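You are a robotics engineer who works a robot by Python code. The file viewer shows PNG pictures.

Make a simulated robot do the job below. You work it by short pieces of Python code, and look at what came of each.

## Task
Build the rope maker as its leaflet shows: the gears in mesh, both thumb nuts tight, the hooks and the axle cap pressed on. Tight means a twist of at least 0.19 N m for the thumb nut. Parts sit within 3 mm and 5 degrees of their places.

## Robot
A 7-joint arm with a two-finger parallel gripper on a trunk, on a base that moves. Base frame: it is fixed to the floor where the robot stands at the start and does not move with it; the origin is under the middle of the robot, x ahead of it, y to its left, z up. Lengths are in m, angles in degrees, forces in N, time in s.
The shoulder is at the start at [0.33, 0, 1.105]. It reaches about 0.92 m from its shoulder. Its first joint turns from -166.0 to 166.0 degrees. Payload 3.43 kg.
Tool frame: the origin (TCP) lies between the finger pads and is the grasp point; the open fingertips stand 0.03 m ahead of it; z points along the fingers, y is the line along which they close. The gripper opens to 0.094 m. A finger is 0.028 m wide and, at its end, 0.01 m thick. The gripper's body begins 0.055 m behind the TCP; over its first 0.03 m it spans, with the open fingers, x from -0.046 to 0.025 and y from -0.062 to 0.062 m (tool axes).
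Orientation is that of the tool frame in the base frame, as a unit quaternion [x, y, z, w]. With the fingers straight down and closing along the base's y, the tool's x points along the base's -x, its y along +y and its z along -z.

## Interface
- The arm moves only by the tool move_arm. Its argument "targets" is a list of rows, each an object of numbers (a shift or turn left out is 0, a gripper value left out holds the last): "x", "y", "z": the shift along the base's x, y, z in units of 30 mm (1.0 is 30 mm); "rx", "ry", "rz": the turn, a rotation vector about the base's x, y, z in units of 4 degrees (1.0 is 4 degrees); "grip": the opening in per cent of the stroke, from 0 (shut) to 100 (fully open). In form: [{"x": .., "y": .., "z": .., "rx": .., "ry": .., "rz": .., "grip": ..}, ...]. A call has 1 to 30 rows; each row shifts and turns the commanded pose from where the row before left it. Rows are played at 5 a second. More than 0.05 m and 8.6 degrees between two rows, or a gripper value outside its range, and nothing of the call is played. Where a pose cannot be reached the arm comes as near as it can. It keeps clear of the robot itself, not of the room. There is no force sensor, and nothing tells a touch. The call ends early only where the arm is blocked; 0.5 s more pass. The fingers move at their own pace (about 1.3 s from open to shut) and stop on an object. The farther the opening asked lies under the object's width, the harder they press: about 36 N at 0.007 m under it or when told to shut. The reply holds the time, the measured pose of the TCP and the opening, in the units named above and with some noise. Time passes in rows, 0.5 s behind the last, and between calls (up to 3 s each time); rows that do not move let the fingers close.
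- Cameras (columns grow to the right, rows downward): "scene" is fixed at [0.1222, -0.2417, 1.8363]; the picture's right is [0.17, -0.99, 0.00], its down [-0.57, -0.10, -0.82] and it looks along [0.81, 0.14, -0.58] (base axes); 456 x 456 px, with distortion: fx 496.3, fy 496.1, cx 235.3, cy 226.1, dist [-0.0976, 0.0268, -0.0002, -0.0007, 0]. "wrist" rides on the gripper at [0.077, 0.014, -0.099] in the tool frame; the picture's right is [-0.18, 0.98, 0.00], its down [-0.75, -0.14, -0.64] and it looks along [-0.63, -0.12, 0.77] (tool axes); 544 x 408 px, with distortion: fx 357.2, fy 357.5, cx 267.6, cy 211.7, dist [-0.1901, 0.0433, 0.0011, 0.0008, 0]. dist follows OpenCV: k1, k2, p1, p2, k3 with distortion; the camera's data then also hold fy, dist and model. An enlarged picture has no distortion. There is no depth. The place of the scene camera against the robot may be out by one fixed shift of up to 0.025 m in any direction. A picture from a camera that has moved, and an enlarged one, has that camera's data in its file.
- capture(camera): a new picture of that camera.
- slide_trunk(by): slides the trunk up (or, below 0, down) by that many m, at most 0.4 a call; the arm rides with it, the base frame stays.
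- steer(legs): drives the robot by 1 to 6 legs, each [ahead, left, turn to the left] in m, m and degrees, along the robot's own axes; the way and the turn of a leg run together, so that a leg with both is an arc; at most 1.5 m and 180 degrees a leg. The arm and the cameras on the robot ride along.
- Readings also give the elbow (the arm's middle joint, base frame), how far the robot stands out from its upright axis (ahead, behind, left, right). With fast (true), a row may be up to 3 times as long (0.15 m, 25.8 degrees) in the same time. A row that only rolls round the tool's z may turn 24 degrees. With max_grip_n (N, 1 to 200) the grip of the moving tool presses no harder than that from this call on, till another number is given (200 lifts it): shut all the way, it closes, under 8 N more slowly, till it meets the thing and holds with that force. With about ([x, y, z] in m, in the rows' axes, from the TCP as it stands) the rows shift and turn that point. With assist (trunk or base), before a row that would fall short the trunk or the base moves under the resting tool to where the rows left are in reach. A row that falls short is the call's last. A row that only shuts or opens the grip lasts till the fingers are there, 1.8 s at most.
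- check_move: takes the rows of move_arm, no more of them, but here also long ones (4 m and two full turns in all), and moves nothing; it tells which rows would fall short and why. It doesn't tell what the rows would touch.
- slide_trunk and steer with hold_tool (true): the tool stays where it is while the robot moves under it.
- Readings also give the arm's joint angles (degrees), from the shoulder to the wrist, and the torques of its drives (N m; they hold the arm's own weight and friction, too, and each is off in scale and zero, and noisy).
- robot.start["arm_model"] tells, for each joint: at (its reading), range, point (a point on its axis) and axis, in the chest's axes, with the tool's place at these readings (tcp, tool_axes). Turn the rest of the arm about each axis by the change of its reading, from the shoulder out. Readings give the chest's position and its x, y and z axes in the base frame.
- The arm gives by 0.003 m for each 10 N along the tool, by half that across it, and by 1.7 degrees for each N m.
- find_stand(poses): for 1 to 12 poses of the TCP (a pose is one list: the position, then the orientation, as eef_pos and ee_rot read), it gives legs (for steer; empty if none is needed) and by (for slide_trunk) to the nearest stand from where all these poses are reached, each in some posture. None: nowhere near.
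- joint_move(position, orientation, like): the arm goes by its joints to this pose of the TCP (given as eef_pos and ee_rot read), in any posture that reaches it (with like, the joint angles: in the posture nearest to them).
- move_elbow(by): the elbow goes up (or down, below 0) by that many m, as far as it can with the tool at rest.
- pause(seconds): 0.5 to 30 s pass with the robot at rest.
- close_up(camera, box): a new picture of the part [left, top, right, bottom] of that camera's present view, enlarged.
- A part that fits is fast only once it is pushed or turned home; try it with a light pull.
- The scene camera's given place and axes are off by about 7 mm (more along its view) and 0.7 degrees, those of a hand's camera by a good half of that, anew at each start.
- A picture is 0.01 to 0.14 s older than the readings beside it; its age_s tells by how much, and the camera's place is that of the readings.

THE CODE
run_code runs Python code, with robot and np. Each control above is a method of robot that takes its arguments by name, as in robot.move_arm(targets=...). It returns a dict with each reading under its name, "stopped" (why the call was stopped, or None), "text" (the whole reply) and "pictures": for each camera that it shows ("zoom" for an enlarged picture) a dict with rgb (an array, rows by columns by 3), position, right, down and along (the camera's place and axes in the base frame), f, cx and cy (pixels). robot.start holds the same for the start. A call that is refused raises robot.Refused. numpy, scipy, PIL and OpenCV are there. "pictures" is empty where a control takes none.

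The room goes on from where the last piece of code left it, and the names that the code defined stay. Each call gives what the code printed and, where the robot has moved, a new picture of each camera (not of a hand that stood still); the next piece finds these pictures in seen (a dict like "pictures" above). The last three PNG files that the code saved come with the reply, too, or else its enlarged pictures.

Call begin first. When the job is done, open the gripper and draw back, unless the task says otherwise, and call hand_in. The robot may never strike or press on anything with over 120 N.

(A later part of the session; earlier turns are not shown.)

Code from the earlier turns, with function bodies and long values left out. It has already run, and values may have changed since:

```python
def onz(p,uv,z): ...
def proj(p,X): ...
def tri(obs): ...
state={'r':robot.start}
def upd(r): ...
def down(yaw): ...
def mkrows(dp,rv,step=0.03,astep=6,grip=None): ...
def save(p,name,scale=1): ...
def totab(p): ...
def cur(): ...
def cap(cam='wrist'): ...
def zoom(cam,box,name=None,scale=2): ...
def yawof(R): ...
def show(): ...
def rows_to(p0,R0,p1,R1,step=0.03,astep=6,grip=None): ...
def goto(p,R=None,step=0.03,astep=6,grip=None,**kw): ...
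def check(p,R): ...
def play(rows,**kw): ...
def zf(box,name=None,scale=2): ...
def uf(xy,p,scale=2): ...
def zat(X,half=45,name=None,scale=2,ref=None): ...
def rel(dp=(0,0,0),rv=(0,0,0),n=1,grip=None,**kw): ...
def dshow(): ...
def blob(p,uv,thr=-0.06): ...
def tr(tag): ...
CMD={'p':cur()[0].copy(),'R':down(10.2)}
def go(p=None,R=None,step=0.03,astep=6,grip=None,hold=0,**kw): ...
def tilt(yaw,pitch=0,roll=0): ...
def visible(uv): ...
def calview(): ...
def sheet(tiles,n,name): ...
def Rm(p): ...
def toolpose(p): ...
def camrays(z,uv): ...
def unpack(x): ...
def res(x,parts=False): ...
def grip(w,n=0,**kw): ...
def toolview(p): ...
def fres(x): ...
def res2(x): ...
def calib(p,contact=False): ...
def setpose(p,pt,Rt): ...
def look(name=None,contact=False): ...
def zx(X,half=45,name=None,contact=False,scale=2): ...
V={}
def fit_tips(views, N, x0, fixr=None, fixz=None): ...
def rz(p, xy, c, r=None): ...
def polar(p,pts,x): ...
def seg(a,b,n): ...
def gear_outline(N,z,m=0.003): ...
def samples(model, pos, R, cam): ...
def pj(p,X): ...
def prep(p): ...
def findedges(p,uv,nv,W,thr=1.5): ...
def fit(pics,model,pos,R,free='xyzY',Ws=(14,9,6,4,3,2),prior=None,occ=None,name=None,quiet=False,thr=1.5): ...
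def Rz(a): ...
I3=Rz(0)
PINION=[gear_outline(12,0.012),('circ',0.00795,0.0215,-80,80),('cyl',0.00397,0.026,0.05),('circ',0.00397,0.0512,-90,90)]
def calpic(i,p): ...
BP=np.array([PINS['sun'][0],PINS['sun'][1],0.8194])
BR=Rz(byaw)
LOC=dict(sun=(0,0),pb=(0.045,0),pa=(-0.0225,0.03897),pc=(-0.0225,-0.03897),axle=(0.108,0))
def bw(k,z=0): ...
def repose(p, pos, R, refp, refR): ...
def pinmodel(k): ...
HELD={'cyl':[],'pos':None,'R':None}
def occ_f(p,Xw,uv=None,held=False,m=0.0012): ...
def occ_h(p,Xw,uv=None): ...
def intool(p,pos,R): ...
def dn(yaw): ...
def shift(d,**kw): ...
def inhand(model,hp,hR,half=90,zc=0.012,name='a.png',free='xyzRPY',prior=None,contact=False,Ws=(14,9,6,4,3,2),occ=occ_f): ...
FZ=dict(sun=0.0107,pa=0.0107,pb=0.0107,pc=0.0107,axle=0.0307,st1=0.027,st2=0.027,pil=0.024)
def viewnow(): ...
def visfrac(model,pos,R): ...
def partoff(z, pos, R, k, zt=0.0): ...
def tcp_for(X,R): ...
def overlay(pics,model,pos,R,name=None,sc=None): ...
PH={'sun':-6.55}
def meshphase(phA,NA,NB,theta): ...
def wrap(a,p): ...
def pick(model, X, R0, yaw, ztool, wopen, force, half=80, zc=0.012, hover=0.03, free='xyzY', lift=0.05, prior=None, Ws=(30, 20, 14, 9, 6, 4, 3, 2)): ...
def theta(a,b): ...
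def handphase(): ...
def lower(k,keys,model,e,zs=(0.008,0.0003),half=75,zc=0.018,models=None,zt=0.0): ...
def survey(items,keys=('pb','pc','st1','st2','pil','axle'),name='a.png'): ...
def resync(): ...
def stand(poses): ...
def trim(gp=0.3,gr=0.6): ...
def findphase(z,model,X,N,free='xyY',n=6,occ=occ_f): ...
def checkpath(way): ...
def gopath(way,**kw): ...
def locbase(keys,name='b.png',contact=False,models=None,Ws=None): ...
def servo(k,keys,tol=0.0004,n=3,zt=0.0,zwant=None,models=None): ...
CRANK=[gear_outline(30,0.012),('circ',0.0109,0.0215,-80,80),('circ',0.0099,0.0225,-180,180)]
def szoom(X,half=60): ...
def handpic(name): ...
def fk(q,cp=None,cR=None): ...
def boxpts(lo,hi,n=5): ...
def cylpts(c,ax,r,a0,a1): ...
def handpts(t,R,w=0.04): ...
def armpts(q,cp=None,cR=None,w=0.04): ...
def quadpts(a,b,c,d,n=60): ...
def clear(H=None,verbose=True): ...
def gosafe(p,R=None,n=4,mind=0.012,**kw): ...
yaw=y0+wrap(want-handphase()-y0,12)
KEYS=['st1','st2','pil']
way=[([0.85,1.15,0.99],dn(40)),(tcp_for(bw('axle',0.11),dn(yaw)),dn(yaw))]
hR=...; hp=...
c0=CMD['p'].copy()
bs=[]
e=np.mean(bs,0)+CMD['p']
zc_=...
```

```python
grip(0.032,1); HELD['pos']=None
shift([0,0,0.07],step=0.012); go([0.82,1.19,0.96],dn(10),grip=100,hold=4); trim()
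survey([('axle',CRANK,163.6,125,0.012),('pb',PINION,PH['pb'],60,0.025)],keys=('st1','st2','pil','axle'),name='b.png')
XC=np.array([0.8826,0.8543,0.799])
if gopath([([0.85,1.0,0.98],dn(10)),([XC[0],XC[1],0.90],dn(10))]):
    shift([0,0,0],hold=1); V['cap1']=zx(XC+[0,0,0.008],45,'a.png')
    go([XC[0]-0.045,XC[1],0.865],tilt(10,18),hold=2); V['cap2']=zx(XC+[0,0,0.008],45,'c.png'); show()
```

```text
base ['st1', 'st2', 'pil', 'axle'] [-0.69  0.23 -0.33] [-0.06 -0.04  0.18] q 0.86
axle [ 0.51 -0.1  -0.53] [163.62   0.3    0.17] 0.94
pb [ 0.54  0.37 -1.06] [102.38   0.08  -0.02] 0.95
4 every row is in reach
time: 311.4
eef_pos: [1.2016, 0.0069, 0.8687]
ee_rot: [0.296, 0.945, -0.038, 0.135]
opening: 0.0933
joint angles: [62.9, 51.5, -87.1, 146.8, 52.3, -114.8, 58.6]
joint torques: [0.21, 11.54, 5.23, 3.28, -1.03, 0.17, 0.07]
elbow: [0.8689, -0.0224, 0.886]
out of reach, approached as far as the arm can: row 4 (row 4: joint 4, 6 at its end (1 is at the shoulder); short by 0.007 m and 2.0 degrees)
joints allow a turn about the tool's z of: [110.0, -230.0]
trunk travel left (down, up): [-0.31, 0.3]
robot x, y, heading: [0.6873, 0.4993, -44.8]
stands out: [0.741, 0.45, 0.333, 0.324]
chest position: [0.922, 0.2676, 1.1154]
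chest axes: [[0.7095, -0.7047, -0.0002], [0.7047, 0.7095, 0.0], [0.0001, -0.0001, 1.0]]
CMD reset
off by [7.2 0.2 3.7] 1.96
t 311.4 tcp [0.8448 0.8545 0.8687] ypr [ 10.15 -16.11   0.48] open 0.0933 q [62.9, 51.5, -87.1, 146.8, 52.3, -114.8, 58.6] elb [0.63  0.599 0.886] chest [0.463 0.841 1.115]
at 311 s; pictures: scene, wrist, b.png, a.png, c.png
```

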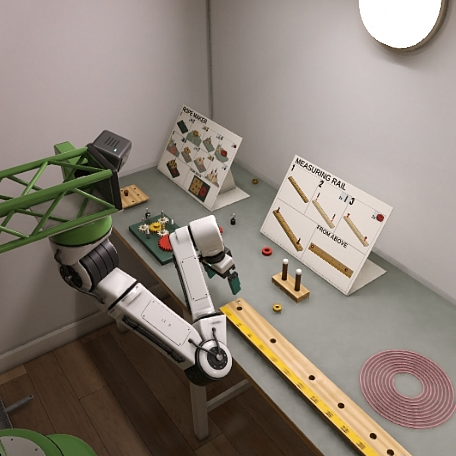

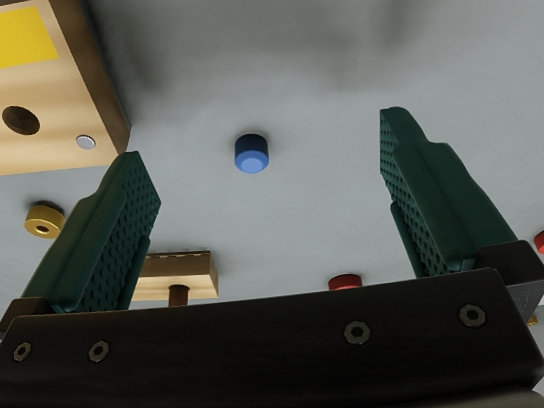

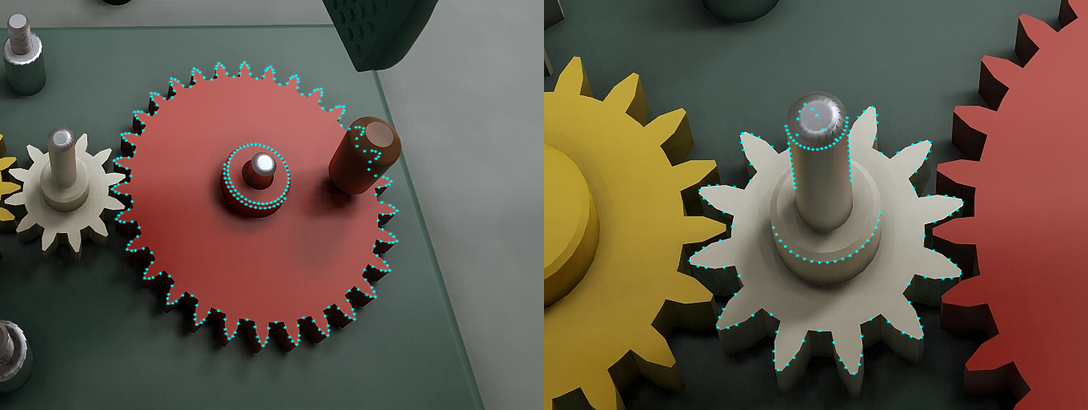

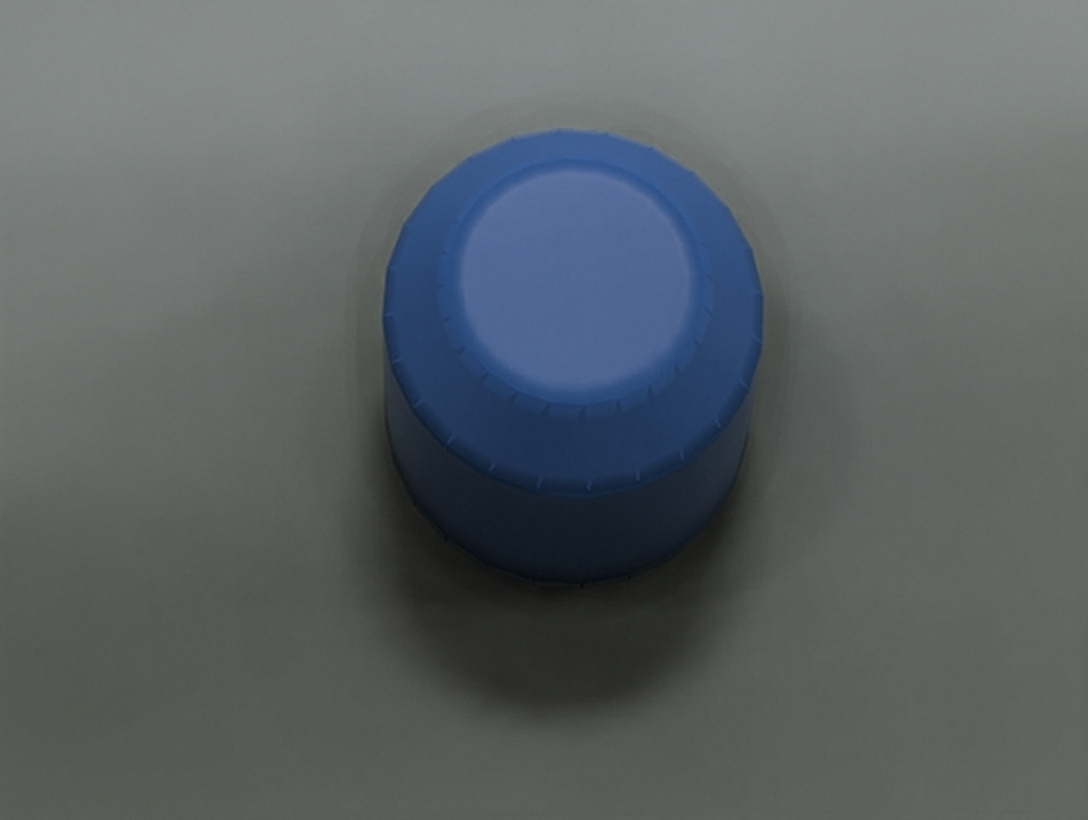

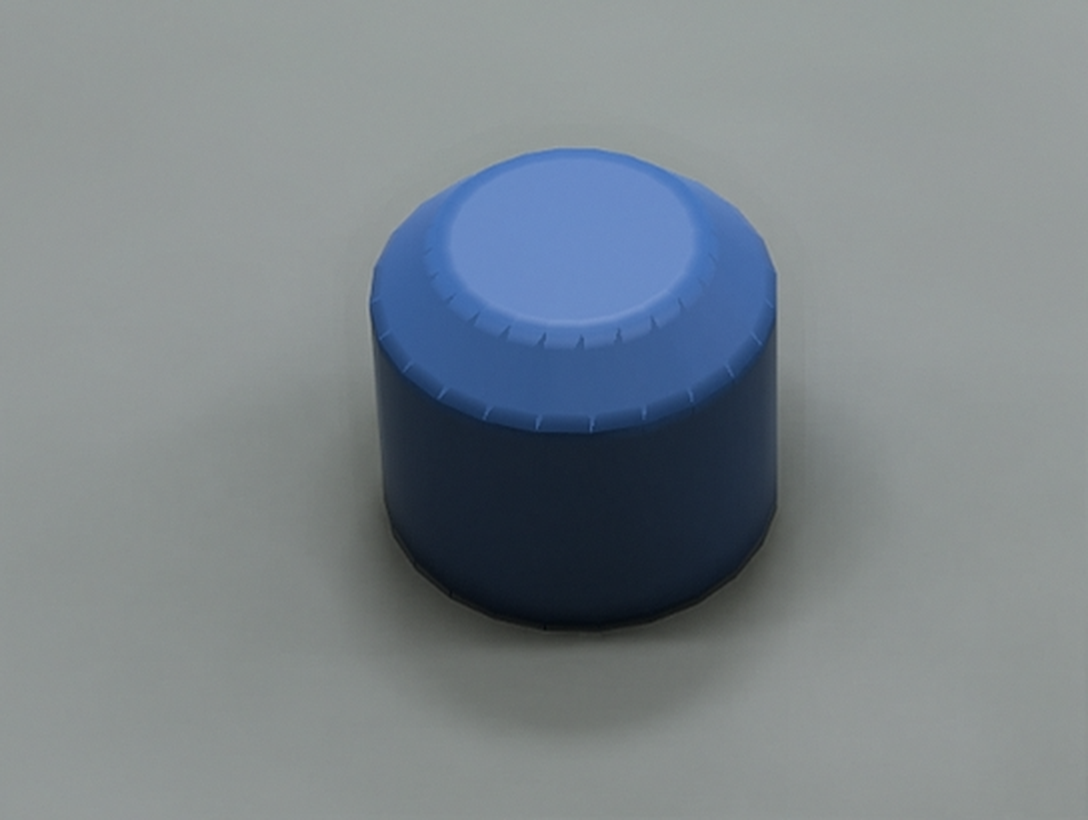

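```python
resync()
go([0.89,0.86,0.95],dn(10),step=0.02,hold=1); show()
r=upd(robot.move_elbow(by=0.2)); print(r['text']); show(); trim(0.6,0.8)
p=V['cap2']; p1=V['cap1']
Xc,e_=tri([(p,uf((572,241),p)),(p1,uf((578,280),p1))]); print(Xc,e_)
print(rz(p,(369,300),Xc),rz(p,(777,290),Xc),rz(p,(450,243),Xc),rz(p,(697,240),Xc),rz(p1,(383,315),Xc),rz(p1,(763,310),Xc))
for r_ in (0.0075,0.008): print(rz(p,(572,433),Xc,r_),rz(p,(578,632),Xc,r_),rz(p1,(575,496),Xc,r_),rz(p1,(570,588),Xc,r_))
```

```text
t 313.0 tcp [0.8876 0.8597 0.9504] ypr [10.09  0.36  0.01] open 0.0933 q [51.3, 79.4, -75.5, 129.6, 91.2, -108.0, 67.3] elb [0.72  0.579 1.055] chest [0.462 0.842 1.112]
time: 314.7
eef_pos: [1.2364, -0.0208, 0.9504]
ee_rot: [0.3, 0.954, 0.001, -0.003]
opening: 0.0933
joint angles: [52.7, 112.8, -96.9, 129.3, 104.3, -70.8, 62.8]
joint torques: [0.85, 13.98, 7.61, -2.22, -0.81, -0.02, -0.02]
elbow: [0.9136, -0.0774, 1.2541]
trunk travel left (down, up): [-0.31, 0.3]
robot x, y, heading: [0.6873, 0.4993, -44.8]
stands out: [0.805, 0.45, 0.333, 0.33]
chest position: [0.9217, 0.2675, 1.1171]
chest axes: [[0.7095, -0.7047, -0.0003], [0.7047, 0.7095, 0.0], [0.0002, -0.0002, 1.0]]
t 314.7 tcp [0.889  0.8596 0.9504] ypr [10.09  0.36  0.01] open 0.0933 q [52.7, 112.8, -96.9, 129.3, 104.3, -70.8, 62.8] elb [0.701 0.591 1.254] chest [0.463 0.841 1.117]
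[0.8848 0.8523 0.8145] [0.00030776170271419573, 0.0003077617027141481]
(np.float64(9.27), np.float64(0.812)) (np.float64(8.52), np.float64(0.8117)) (np.float64(5.58), np.float64(0.8148)) (np.float64(5.09), np.float64(0.8144)) (np.float64(8.74), np.float64(0.8114)) (np.float64(8.9), np.float64(0.8151))
0.8103 0.7983 0.8078 0.796
0.8108 0.7988 0.8091 0.7974
at 315 s; pictures: scene, wrist
```

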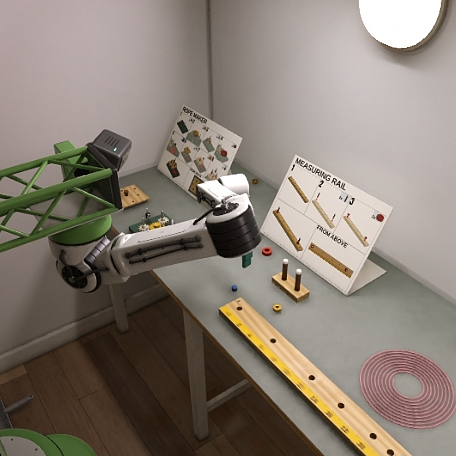

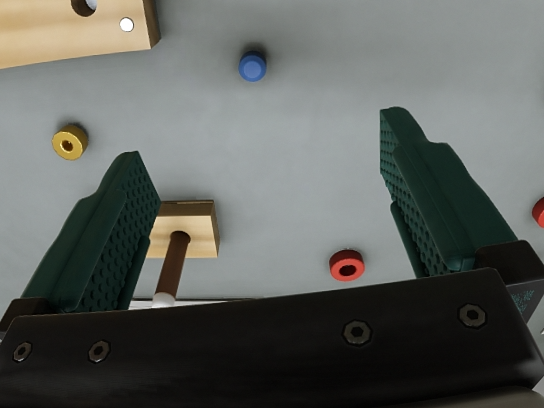

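```python
CAP=[('circ',0.00895,0.012,-110,110,dict(n=36)),('circ',0.00895,0.0003,-75,75,dict(n=20)),('cyl',0.00895,0.001,0.012,dict(n=8)),('circ',0.0054,0.0155,-180,180,dict(n=24))]
X5=np.array([0.8848,0.8523,0.799])
fit(V['cap2'],CAP,X5,I3,free='xyz',name='a.png'); X5,_=fit(V['cap1'],CAP,X5,I3,free='xyz',name='b.png')
```

```text
fit [885.43 852.69 799.03] ypr [0. 0. 0.] inl 70/96 rms 0.71
fit [885.23 852.13 798.18] ypr [0. 0. 0.] inl 78/96 rms 0.43
at 315 s; pictures: a.png, b.png
```

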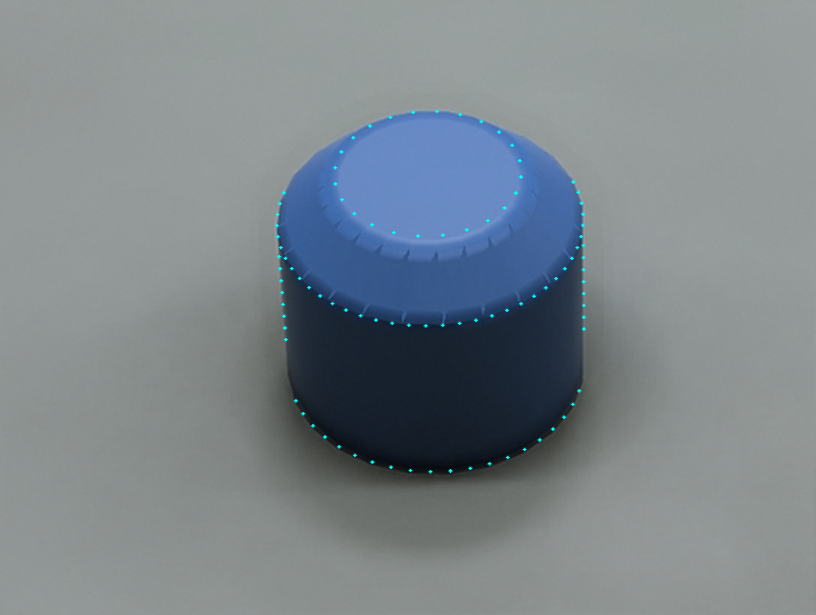

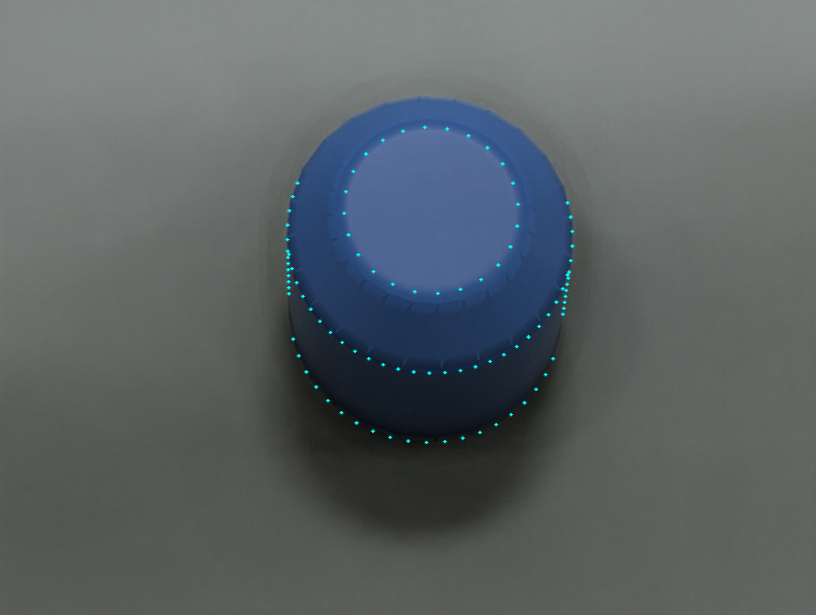

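```python
X5[2]=0.7988
hp,hR=pick(CAP,X5,I3,10,0.0328,0.032,36,half=48,zc=0.008,hover=0.03,free='xyz',prior=dict(z=0.001),Ws=(24,16,10,6,4,3,2)); print(hp*1000)
hp,hR=inhand(CAP,hp,hR,half=48,zc=0.008,free='xyz',prior=dict(z=0.0005)); show()
```

```text
fit [884.95 852.38 798.44] ypr [0. 0. 0.] inl 80/96 rms 0.57
part - tcp [  0.3804  -0.1757 -63.7388]
fit [885.59 852.07 797.84] ypr [0. 0. 0.] inl 83/96 rms 0.60
part - tcp [  0.0966  -0.174  -37.3094]
fit [885.7  852.95 797.85] ypr [0. 0. 0.] inl 76/96 rms 0.62
part - tcp [  0.1455   0.4678 -32.8245]
opening 0.0169
[-0.0547  0.     32.8268]
fit [885.9  852.24 847.98] ypr [ 0.05  0.02 -0.1 ] inl 41/96 rms 0.54
in hand [-0.15  0.03 32.76] [-9.98  0.25 -0.3 ] open 0.0169
t 320.9 tcp [0.8851 0.8523 0.8816] ypr [ 9.98 -0.18  0.18] open 0.0169 q [53.1, 104.3, -103.0, 131.0, 92.5, -70.8, 66.0] elb [0.71  0.574 1.191] chest [0.462 0.841 1.109]
at 321 s; pictures: scene, wrist, b.png, a.png
```

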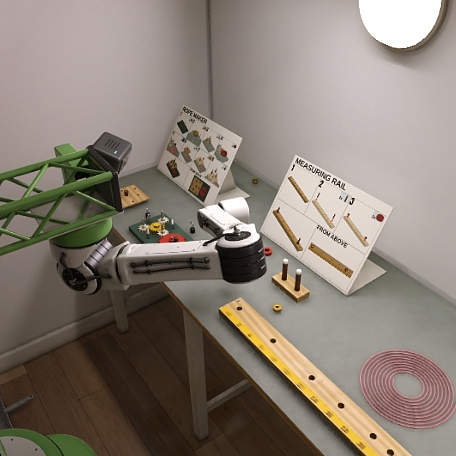

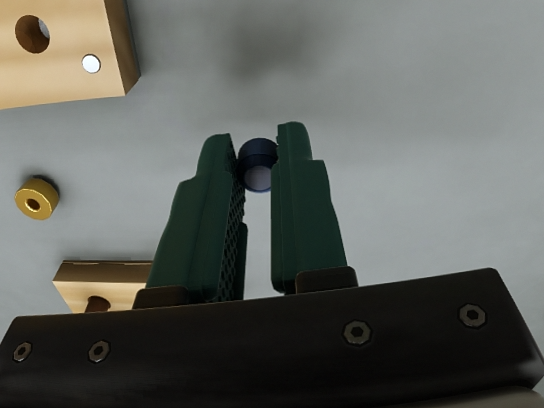

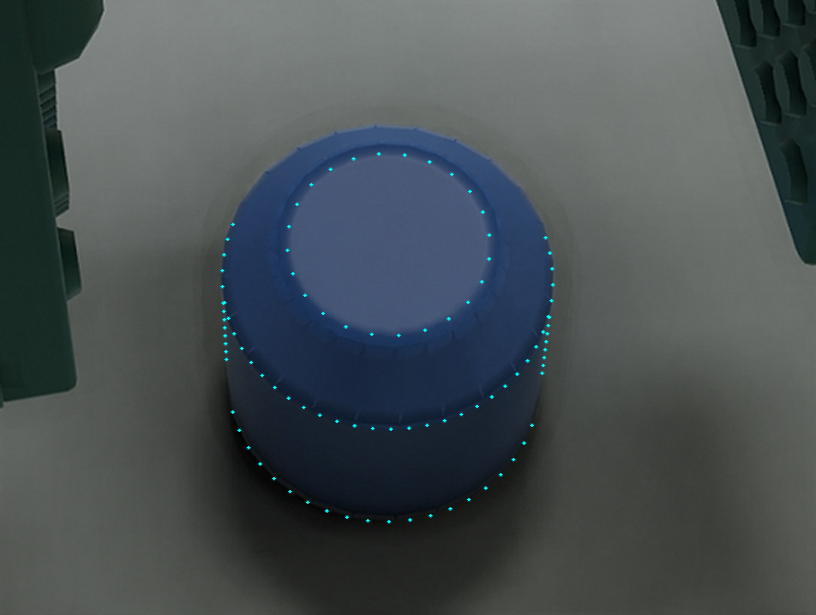

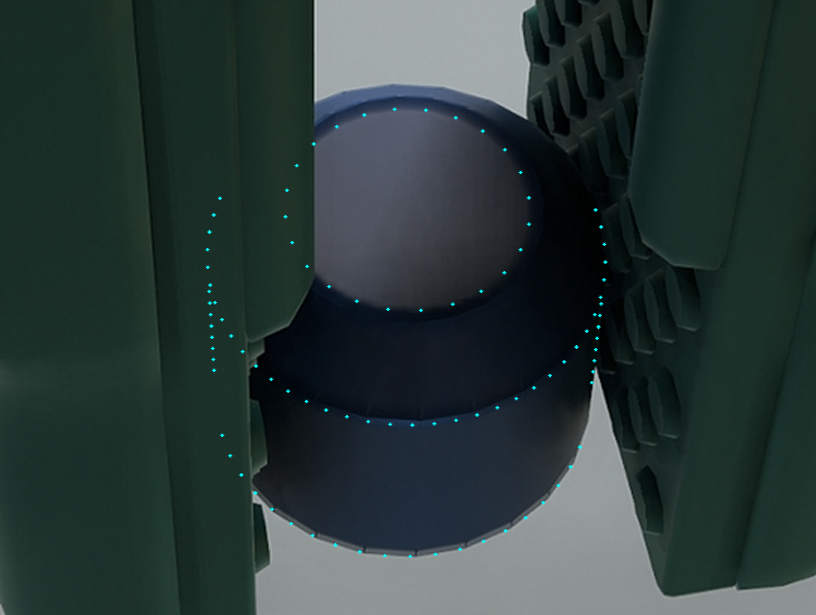

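```python
HELD.update(cyl=[(0.009,0,0.0155)],pos=hp,R=hR,box=[])
FH={}
def locbase(keys,name='b.png',contact=False,models=None,Ws=None,minvis=0.4):
    models={k:(EXTRA[k] if k in EXTRA else pinmodel(k)) for k in keys}
    ks=[k for k in keys if visfrac(models[k],BP,BR)>minvis]
    if not ks: print('nothing visible'); return None
    zs=[zx(bw(k,FZ[k]),FH.get(k,50),contact=contact) for k in ks]
    M=sum([models[k] for k in ks],[]); best=None
    for d,W_ in [((0,0,0),(24,14,9,6,4)),((0,0,0),(9,6,4)),((0.001,0,0),(9,6,4)),((-0.001,0,0),(9,6,4)),((0,0.001,0),(9,6,4)),((0,-0.001,0),(9,6,4))]:
        pos,R=fit(zs,M,BP+d,BR,free='xyz',occ=occ_h,Ws=W_,quiet=True)
        pos,R=fit(zs,M,pos,R,free='xyzRPY',prior=dict(R=0.001,P=0.001,Y=0.002),occ=occ_h,Ws=(4,3,2),quiet=True)
        if best is None or fit.q>best[0]: best=(fit.q,pos,R)
        if fit.q*len(zs)>0.8: break
    q,pos,R=best; print('base',ks,((pos-BP)*1000).round(2),(R*BR.inv()).as_euler('ZYX',degrees=True).round(2),'q %.2f'%(q*len(zs)))
    if name: overlay(zs,M,pos,R,name)
    return zs[0],pos,R
def tobase(f,pos,R):
    Rr=BR.inv()*R; t=BR.inv().apply(pos-BP); return ('pts',t+Rr.apply(f[1]),Rr.apply(f[2]))
EXTRA={'crank':[tobase(CRANK[0],bw('axle')+[0.00051,-0.0001,-0.00053],Rz(163.62))]}; LOC['crank']=LOC['axle']; FZ['crank']=0.012; FH['crank']=135
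KEYS=['crank','axle','st1','st2']; yaw=90
way=[([0.885,0.86,0.96],dn(10)),([0.85,1.05,0.96],dn(60)),(tcp_for(bw('axle',0.09),dn(yaw)),dn(yaw))]
if checkpath(way+[(tcp_for(bw('axle',0.015),dn(yaw)),dn(yaw))]) and gopath(way):
    shift([0,0,-0.03],hold=2,step=0.012); trim(); show()
    L=locbase(KEYS); e,_=partoff(*L,'axle')
```

```text
6 every row is in reach
5 every row is in reach
t 326.6 tcp [0.8287 1.1459 0.9128] ypr [89.56 -0.11 -0.04] open 0.0169 q [11.9, 98.6, -94.8, 120.1, 95.0, -81.5, 18.1] elb [0.834 0.803 1.164] chest [0.464 0.84  1.109]
base ['crank', 'axle'] [ 0.12 -0.45 -0.04] [-0.15  0.09  0.09] q 0.70
part - place [-0.56  1.18 60.34] ypr [79.67  0.04 -0.31]
at 327 s; pictures: scene, wrist, b.png
```

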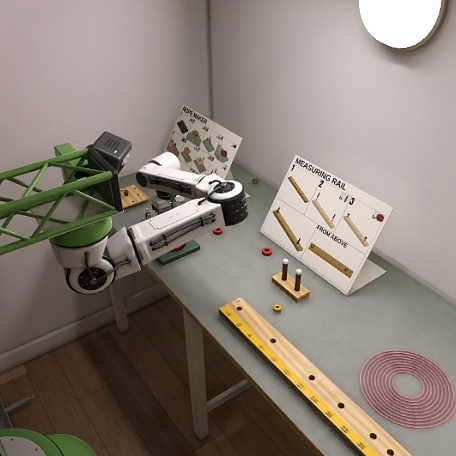

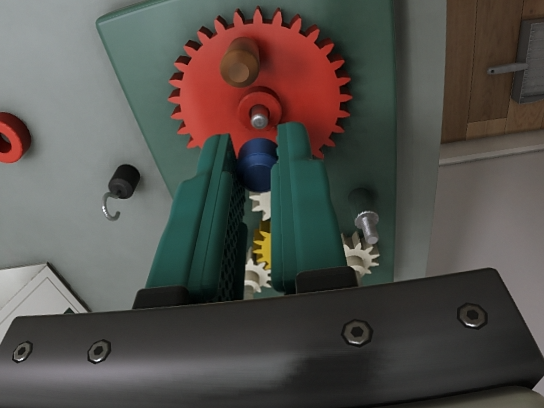

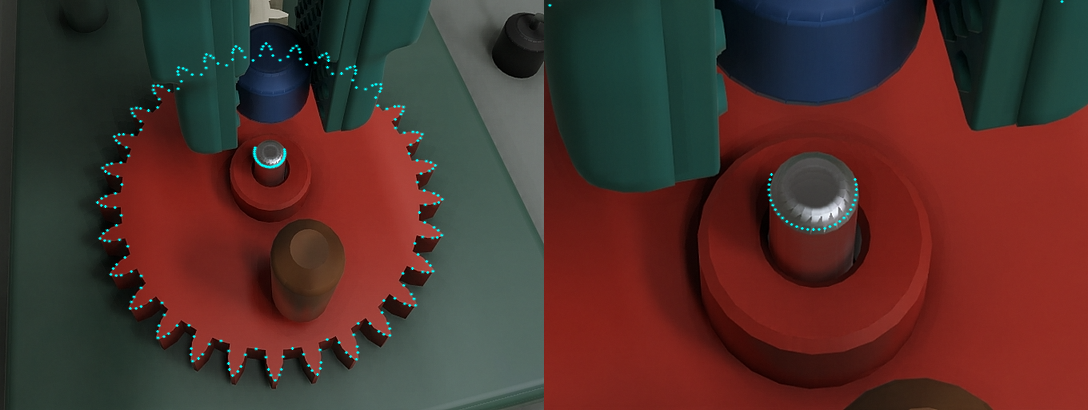

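```python
shift([-e[0],-e[1],0.036-e[2]],step=0.008,hold=2); trim(0,0.6)
KEYS=['crank']
e,ypr=servo('axle',KEYS,zwant=0.035); print(e)
def forceest(t0):
    q=state['r']['joint angles']; pts,axs,t,R=fk(q); J=np.array([np.cross(a,t-p) for a,p in zip(axs,pts)])
    d=np.array(state['r']['joint torques'])-t0; return np.linalg.lstsq(J[:6],d[:6],rcond=None)[0]
def push(k,keys,model,e,levels,half=48,zc=0.008,zt=0.0,free='xyz'):
    t0=np.array(state['r']['joint torques']); c0=CMD['p'][2]-e[2]; hp0=HELD['pos'].copy()
    for zz in levels:
        shift([0,0,zz+c0-CMD['p'][2]],step=0.0015,hold=1)
        a,b=inhand(model,HELD['pos'],HELD['R'],half=half,zc=zc,contact=True,free=free,prior=dict(x=0.0003) if free=='xyz' else None); HELD['pos']=a
        L=locbase(keys,contact=True); e,ypr=partoff(*L,k,zt)
        print('>>> aim %.1f is %.1f slip %.1f F'%(zz*1000,e[2]*1000,(hp0[2]-a[2])*1000),forceest(t0).round(1))
    return e,c0
e,c0=push('axle',KEYS,CAP,e,[0.031,0.028,0.025,0.022])
```

```text
base ['crank'] [ 0.36 -0.43 -0.21] [-0.14  0.    0.03] q 0.65
part - place [-0.07  0.4  36.54] ypr [79.65 -0.03 -0.43]
base ['crank'] [ 0.09 -0.28 -0.19] [-0.18  0.01  0.03] q 0.65
part - place [ 0.27  0.4  34.57] ypr [79.66 -0.02 -0.39]
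base ['crank'] [ 0.04 -0.83 -0.37] [-0.04  0.03  0.02] q 0.65
part - place [ 0.23  0.19 36.07] ypr [79.66  0.02 -0.31]
[0.0002 0.0002 0.0361]
fit [ 829.21 1145.53  850.63] ypr [79.61  0.03 -0.27] inl 39/96 rms 0.56
in hand [-0.59 -0.09 33.69] [-9.98  0.25 -0.3 ] open 0.0169
base ['crank'] [-0.14  0.39  1.74] [-0.05  0.02  0.04] q 0.63
part - place [ 0.08  1.17 29.57] ypr [79.66  0.01 -0.31]
>>> aim 31.0 is 29.6 slip -0.9 F [-1.1 -2.2  0.8]
fit [ 829.1  1144.11  847.92] ypr [79.6   0.07 -0.47] inl 38/96 rms 0.61
in hand [-0.61 -0.12 33.74] [-9.98  0.25 -0.3 ] open 0.0169
base ['crank'] [-0.05 -0.4   1.42] [-0.04 -0.04 -0.  ] q 0.62
part - place [-0.15  0.54 27.1 ] ypr [79.64  0.11 -0.47]
>>> aim 28.0 is 27.1 slip -1.0 F [-0.9 -0.2 -0.1]
fit [ 829.07 1142.6   848.3 ] ypr [79.63  0.07 -0.4 ] inl 29/96 rms 0.51
in hand [ 1.57  0.49 29.36] [-9.98  0.25 -0.3 ] open 0.0169
base ['crank'] [0.02 0.11 1.06] [-0.03 -0.03  0.01] q 0.60
part - place [-0.27 -1.48 27.85] ypr [79.65  0.1  -0.41]
>>> aim 25.0 is 27.9 slip 3.4 F [-0.5 -1.7  0.6]
fit [ 829.26 1142.51  845.7 ] ypr [79.58  0.03 -0.4 ] inl 30/96 rms 0.49
in hand [ 1.59  0.52 29.32] [-9.98  0.25 -0.3 ] open 0.0169
base ['crank'] [0.39 0.57 1.29] [-0.08 -0.01  0.02] q 0.59
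part - place [-0.35 -2.03 25.05] ypr [79.66  0.04 -0.43]
>>> aim 22.0 is 25.0 slip 3.4 F [-1.5 -2.4  1.3]
at 333 s; pictures: scene, wrist, a.png, b.png
```

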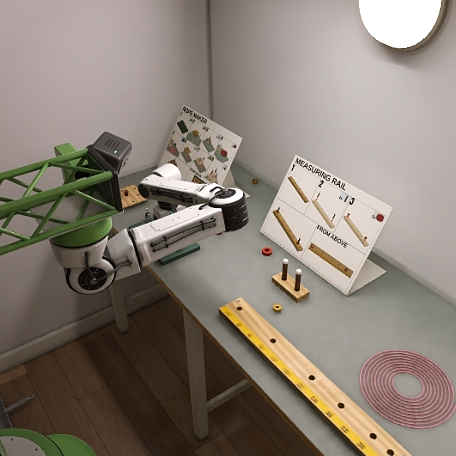

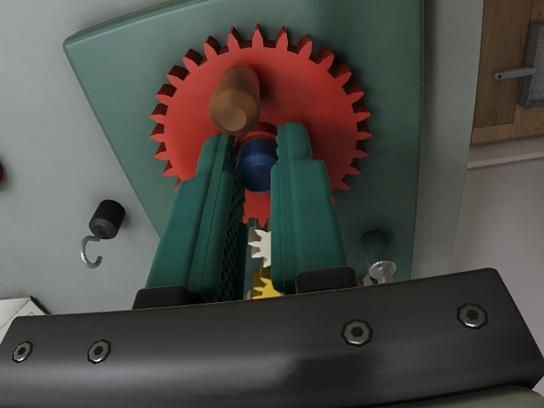

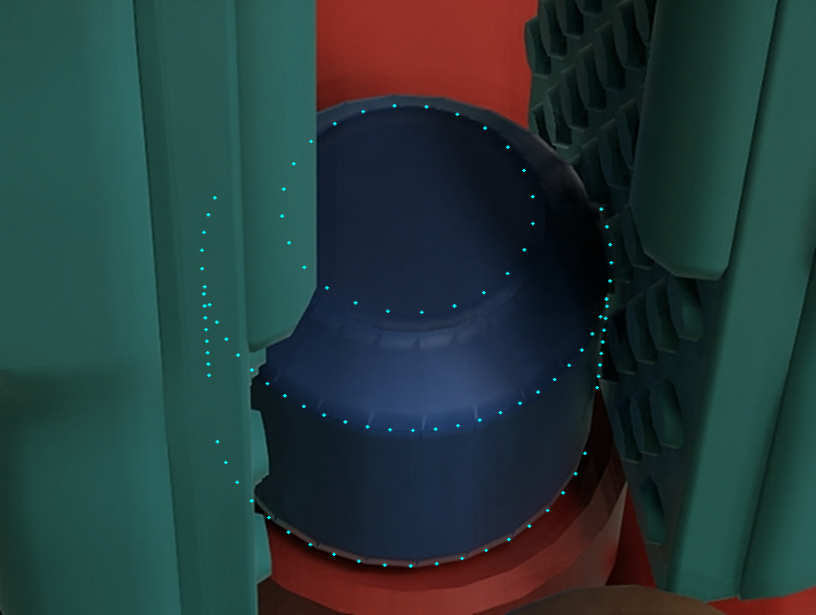

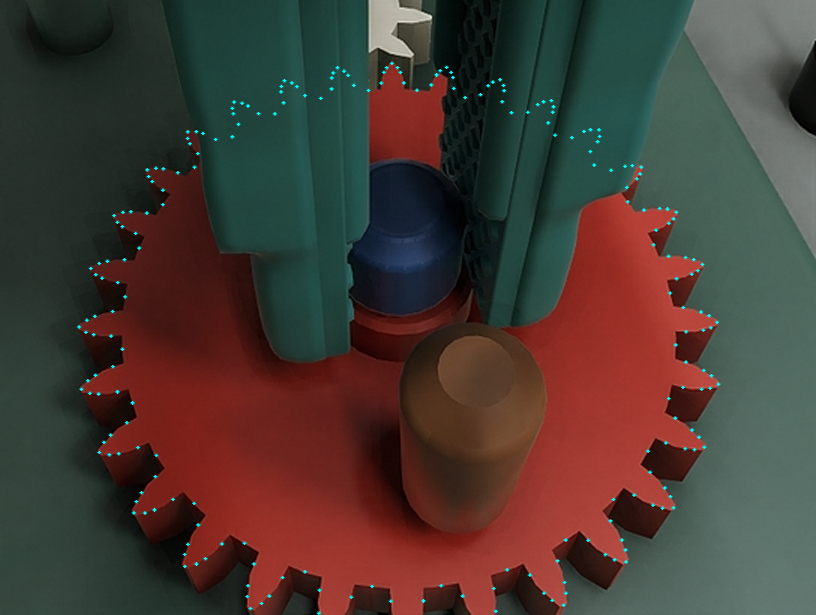

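```python
HELD['pos']=hp.copy()
def push(k,keys,model,c0,levels,t0,half=48,zc=0.008,zt=0.0,free='z'):
    hp0=HELD['pos'].copy()
    for zz in levels:
        shift([0,0,zz+c0-CMD['p'][2]],step=0.0015,hold=1)
        a,b=inhand(model,HELD['pos'],HELD['R'],half=half,zc=zc,contact=True,free=free); HELD['pos']=a
        L=locbase(keys,contact=True); e,ypr=partoff(*L,k,zt)
        print('>>> aim %.1f is %.1f slip %.1f F'%(zz*1000,e[2]*1000,(hp0[2]-a[2])*1000),forceest(t0).round(1))
    return e
t0=np.array(state['r']['joint torques'])
e=push('axle',KEYS,CAP,c0,[0.022,0.020,0.018,0.016],t0)
```

```text
fit [ 829.73 1144.08  842.05] ypr [79.58  0.04 -0.38] inl 32/96 rms 0.61
in hand [-0.15  0.03 32.94] [-9.98  0.25 -0.3 ] open 0.0169
base ['crank'] [0.42 0.48 1.31] [-0.08 -0.02  0.03] q 0.59
part - place [ 0.08 -0.36 21.4 ] ypr [79.66  0.06 -0.41]
>>> aim 22.0 is 21.4 slip -0.2 F [ 0.6 -0.   0.5]
fit [ 829.75 1143.94  839.22] ypr [79.63  0.08 -0.4 ] inl 27/96 rms 0.54
in hand [-0.15  0.03 32.93] [-9.98  0.25 -0.3 ] open 0.0169
base ['crank'] [ 0.45 -0.2   0.04] [-0.03 -0.01  0.01] q 0.59
part - place [-0.01  0.17 19.8 ] ypr [79.66  0.09 -0.41]
>>> aim 20.0 is 19.8 slip -0.2 F [ 0.1  0.8 -1.2]
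fit [ 829.58 1144.07  839.21] ypr [79.65  0.1  -0.34] inl 29/96 rms 0.71
in hand [-0.15  0.03 32.91] [-9.98  0.25 -0.3 ] open 0.0169
base ['crank'] [ 0.35 -0.12  0.03] [-0.03 -0.    0.02] q 0.60
part - place [-0.09  0.22 19.81] ypr [79.67  0.1  -0.36]
>>> aim 18.0 is 19.8 slip -0.1 F [ 0.4  1.1 -4.7]
off by [0.1 1.5 4.3] 0.38
fit [ 829.58 1144.04  839.28] ypr [79.66  0.08 -0.38] inl 31/96 rms 0.68
in hand [-0.15  0.03 32.87] [-9.98  0.25 -0.3 ] open 0.0169
base ['crank'] [ 0.31 -0.16  0.06] [-0.03 -0.01  0.02] q 0.59
part - place [-0.05  0.23 19.85] ypr [79.69  0.08 -0.4 ]
>>> aim 16.0 is 19.9 slip -0.1 F [  1.6   2.2 -10. ]
at 336 s; pictures: scene, wrist, a.png, b.png
```

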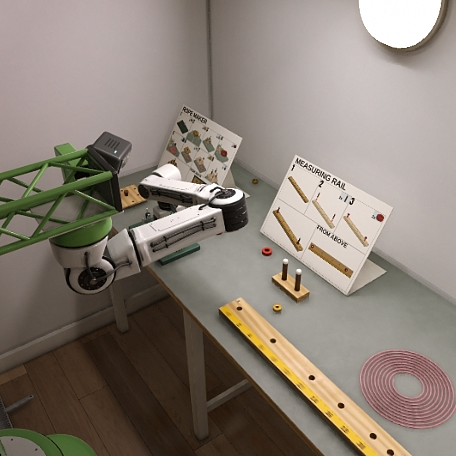

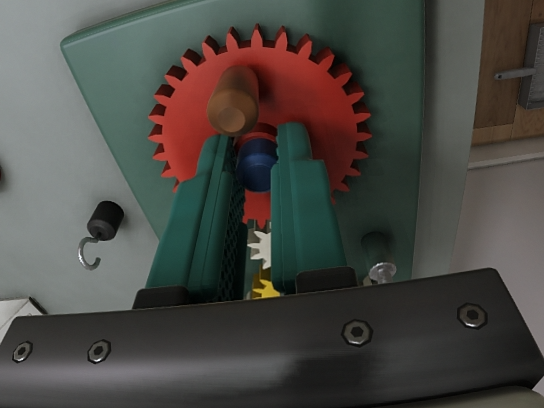

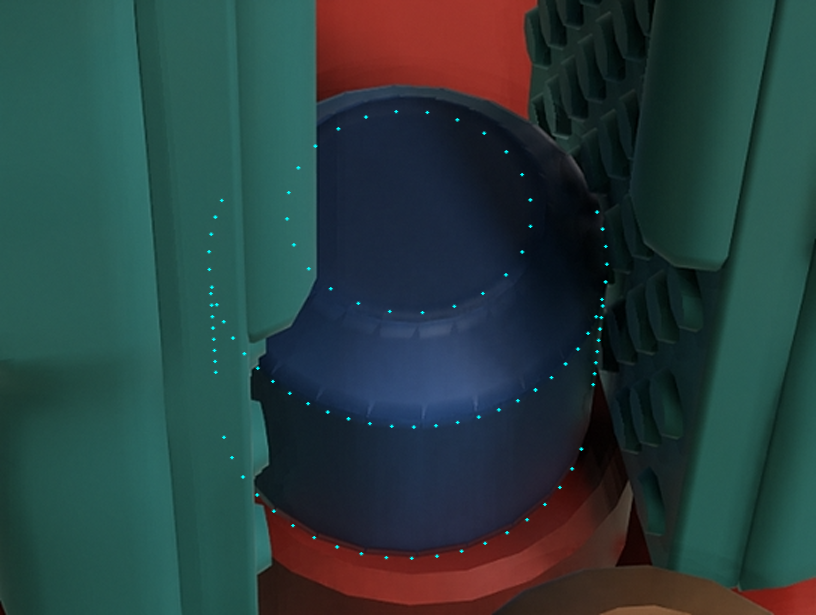

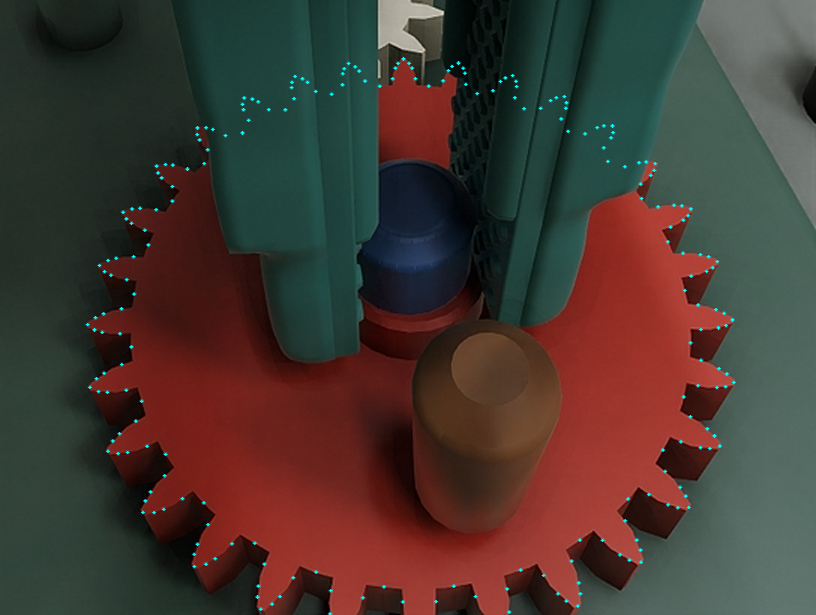

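```python
shift([0,0,0.003],step=0.0015,hold=1)
L=locbase(KEYS,contact=True); e,_=partoff(*L,'axle')
z=repose(zx(bw('axle',0.022),55,contact=True),L[1],L[2],BP,BR)
HUB=[('circ',0.0109,0.0215,-80,80),('circ',0.0099,0.0225,-80,80),('circ',0.0109,0.012,-80,80)]
overlay(z,HUB,bw('axle')+[0.00051,-0.0001,-0.00053],I3,'a.png',sc=2); save(z['rgb'][::-1,::-1],'b.png',2)
```

```text
base ['crank'] [ 0.43 -0.18  0.1 ] [-0.03 -0.01  0.03] q 0.59
part - place [ 0.28  0.07 20.31] ypr [79.68  0.1  -0.41]
at 337 s; pictures: scene, wrist, a.png, b.png
```

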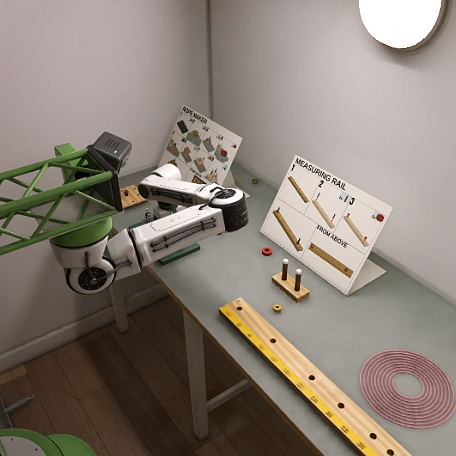

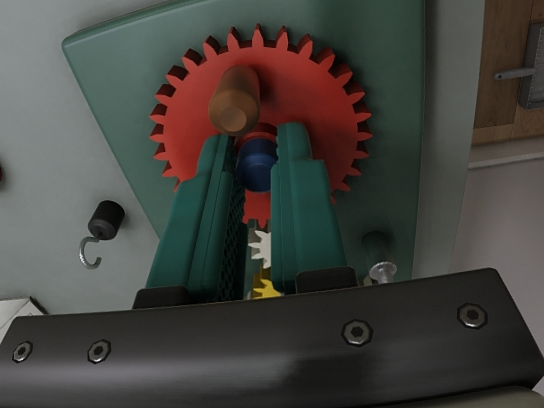

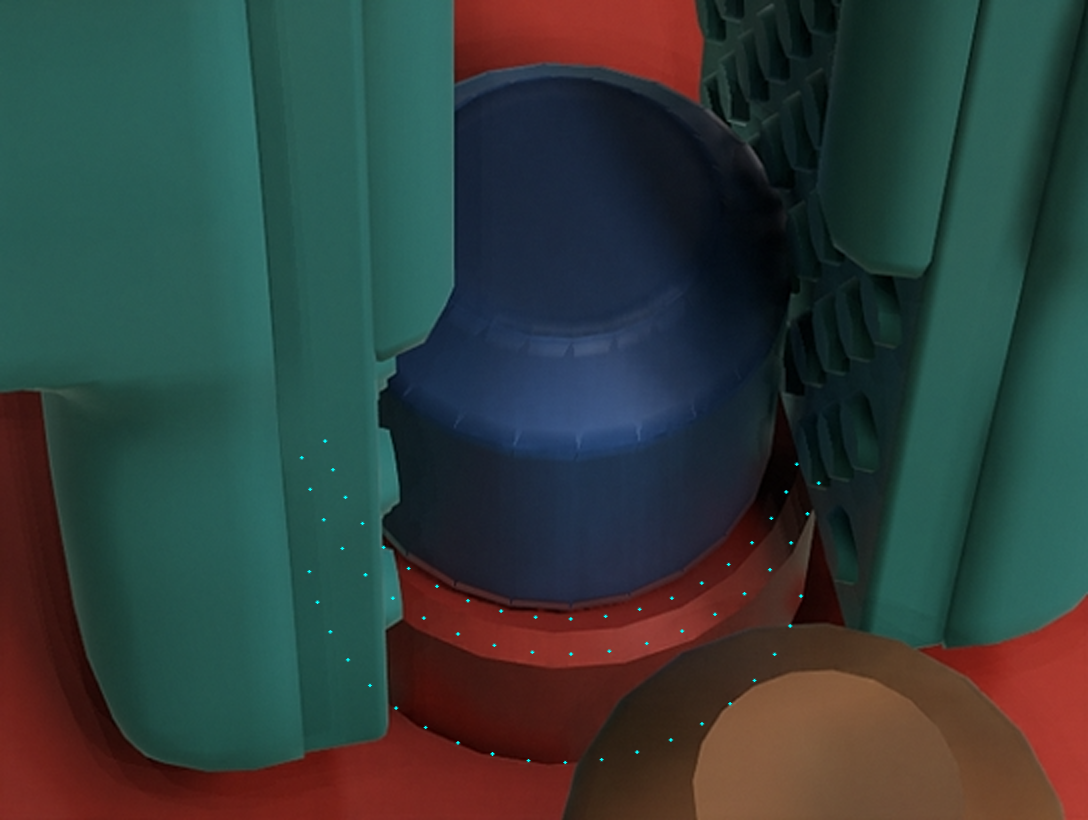

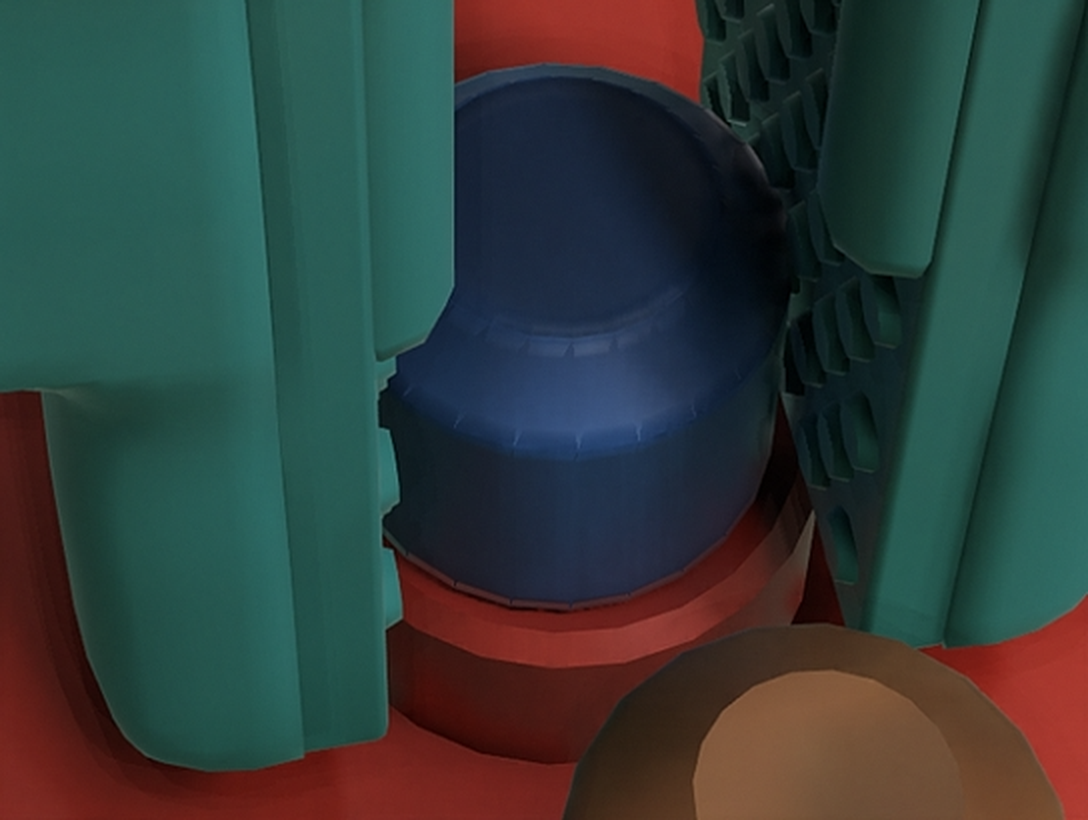

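```python
e=push('axle',KEYS,CAP,c0,[0.015,0.013,0.011,0.016,0.019,0.020],t0)
```

```text
off by [0.4 1.4 5.7] 0.27
fit [ 829.91 1145.06  839.75] ypr [79.65 -0.11 -0.45] inl 32/96 rms 0.58
in hand [-0.15  0.03 32.86] [-9.98  0.25 -0.3 ] open 0.0169
base ['crank'] [0.34 1.   0.09] [-0.06  0.01  0.02] q 0.59
part - place [ 0.31  0.09 20.31] ypr [79.71 -0.12 -0.47]
>>> aim 15.0 is 20.3 slip 0.0 F [  0.3   0.2 -11.9]
off by [0.4 1.4 7.7] 0.36
fit [ 829.94 1145.1   839.77] ypr [79.64 -0.02 -0.38] inl 39/96 rms 0.54
in hand [-0.15  0.03 32.82] [-9.98  0.25 -0.3 ] open 0.0169
base ['crank'] [0.39 1.03 0.08] [-0.07  0.02  0.03] q 0.59
part - place [ 0.3   0.1  20.34] ypr [79.71 -0.04 -0.41]
>>> aim 13.0 is 20.3 slip 0.1 F [  2.5   2.6 -16.5]
off by [0.4 1.4 9.7] 0.35
fit [ 830.01 1145.06  839.89] ypr [79.67 -0.04 -0.45] inl 35/96 rms 0.55
in hand [-0.15  0.03 32.73] [-9.98  0.25 -0.3 ] open 0.0169
base ['crank'] [0.44 0.98 0.12] [-0.07  0.01  0.02] q 0.59
part - place [ 0.32  0.11 20.41] ypr [79.74 -0.05 -0.48]
>>> aim 11.0 is 20.4 slip 0.1 F [  3.    3.6 -19.6]
off by [0.4 1.4 4.7] 0.47
fit [ 829.48 1144.09  839.58] ypr [79.67 -0.06 -0.47] inl 37/96 rms 0.63
in hand [-0.15  0.03 32.76] [-9.98  0.25 -0.3 ] open 0.0169
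base ['crank'] [-0.16  0.03 -0.13] [ 0.   -0.05  0.04] q 0.59
part - place [ 0.26  0.09 20.38] ypr [79.67 -0.   -0.51]
>>> aim 16.0 is 20.4 slip 0.1 F [ 1.2  2.2 -9.3]
fit [ 829.53 1144.08  839.54] ypr [79.68 -0.04 -0.44] inl 32/96 rms 0.52
in hand [-0.15  0.03 32.78] [-9.98  0.25 -0.3 ] open 0.0169
base ['crank'] [-0.1   0.01 -0.15] [ 0.   -0.05  0.04] q 0.59
part - place [ 0.26  0.09 20.36] ypr [79.68  0.01 -0.47]
>>> aim 19.0 is 20.4 slip 0.1 F [ 1.1  1.8 -2.7]
fit [ 829.52 1144.11  839.54] ypr [79.67 -0.13 -0.47] inl 32/96 rms 0.57
in hand [-0.15  0.03 32.8 ] [-9.98  0.25 -0.3 ] open 0.0169
base ['crank'] [-0.11  0.05 -0.07] [ 0.   -0.07  0.06] q 0.59
part - place [ 0.25  0.09 20.33] ypr [79.67 -0.06 -0.53]
>>> aim 20.0 is 20.3 slip 0.1 F [-2.5 -2.6  2. ]
at 342 s; pictures: scene, wrist, a.png, b.png
```

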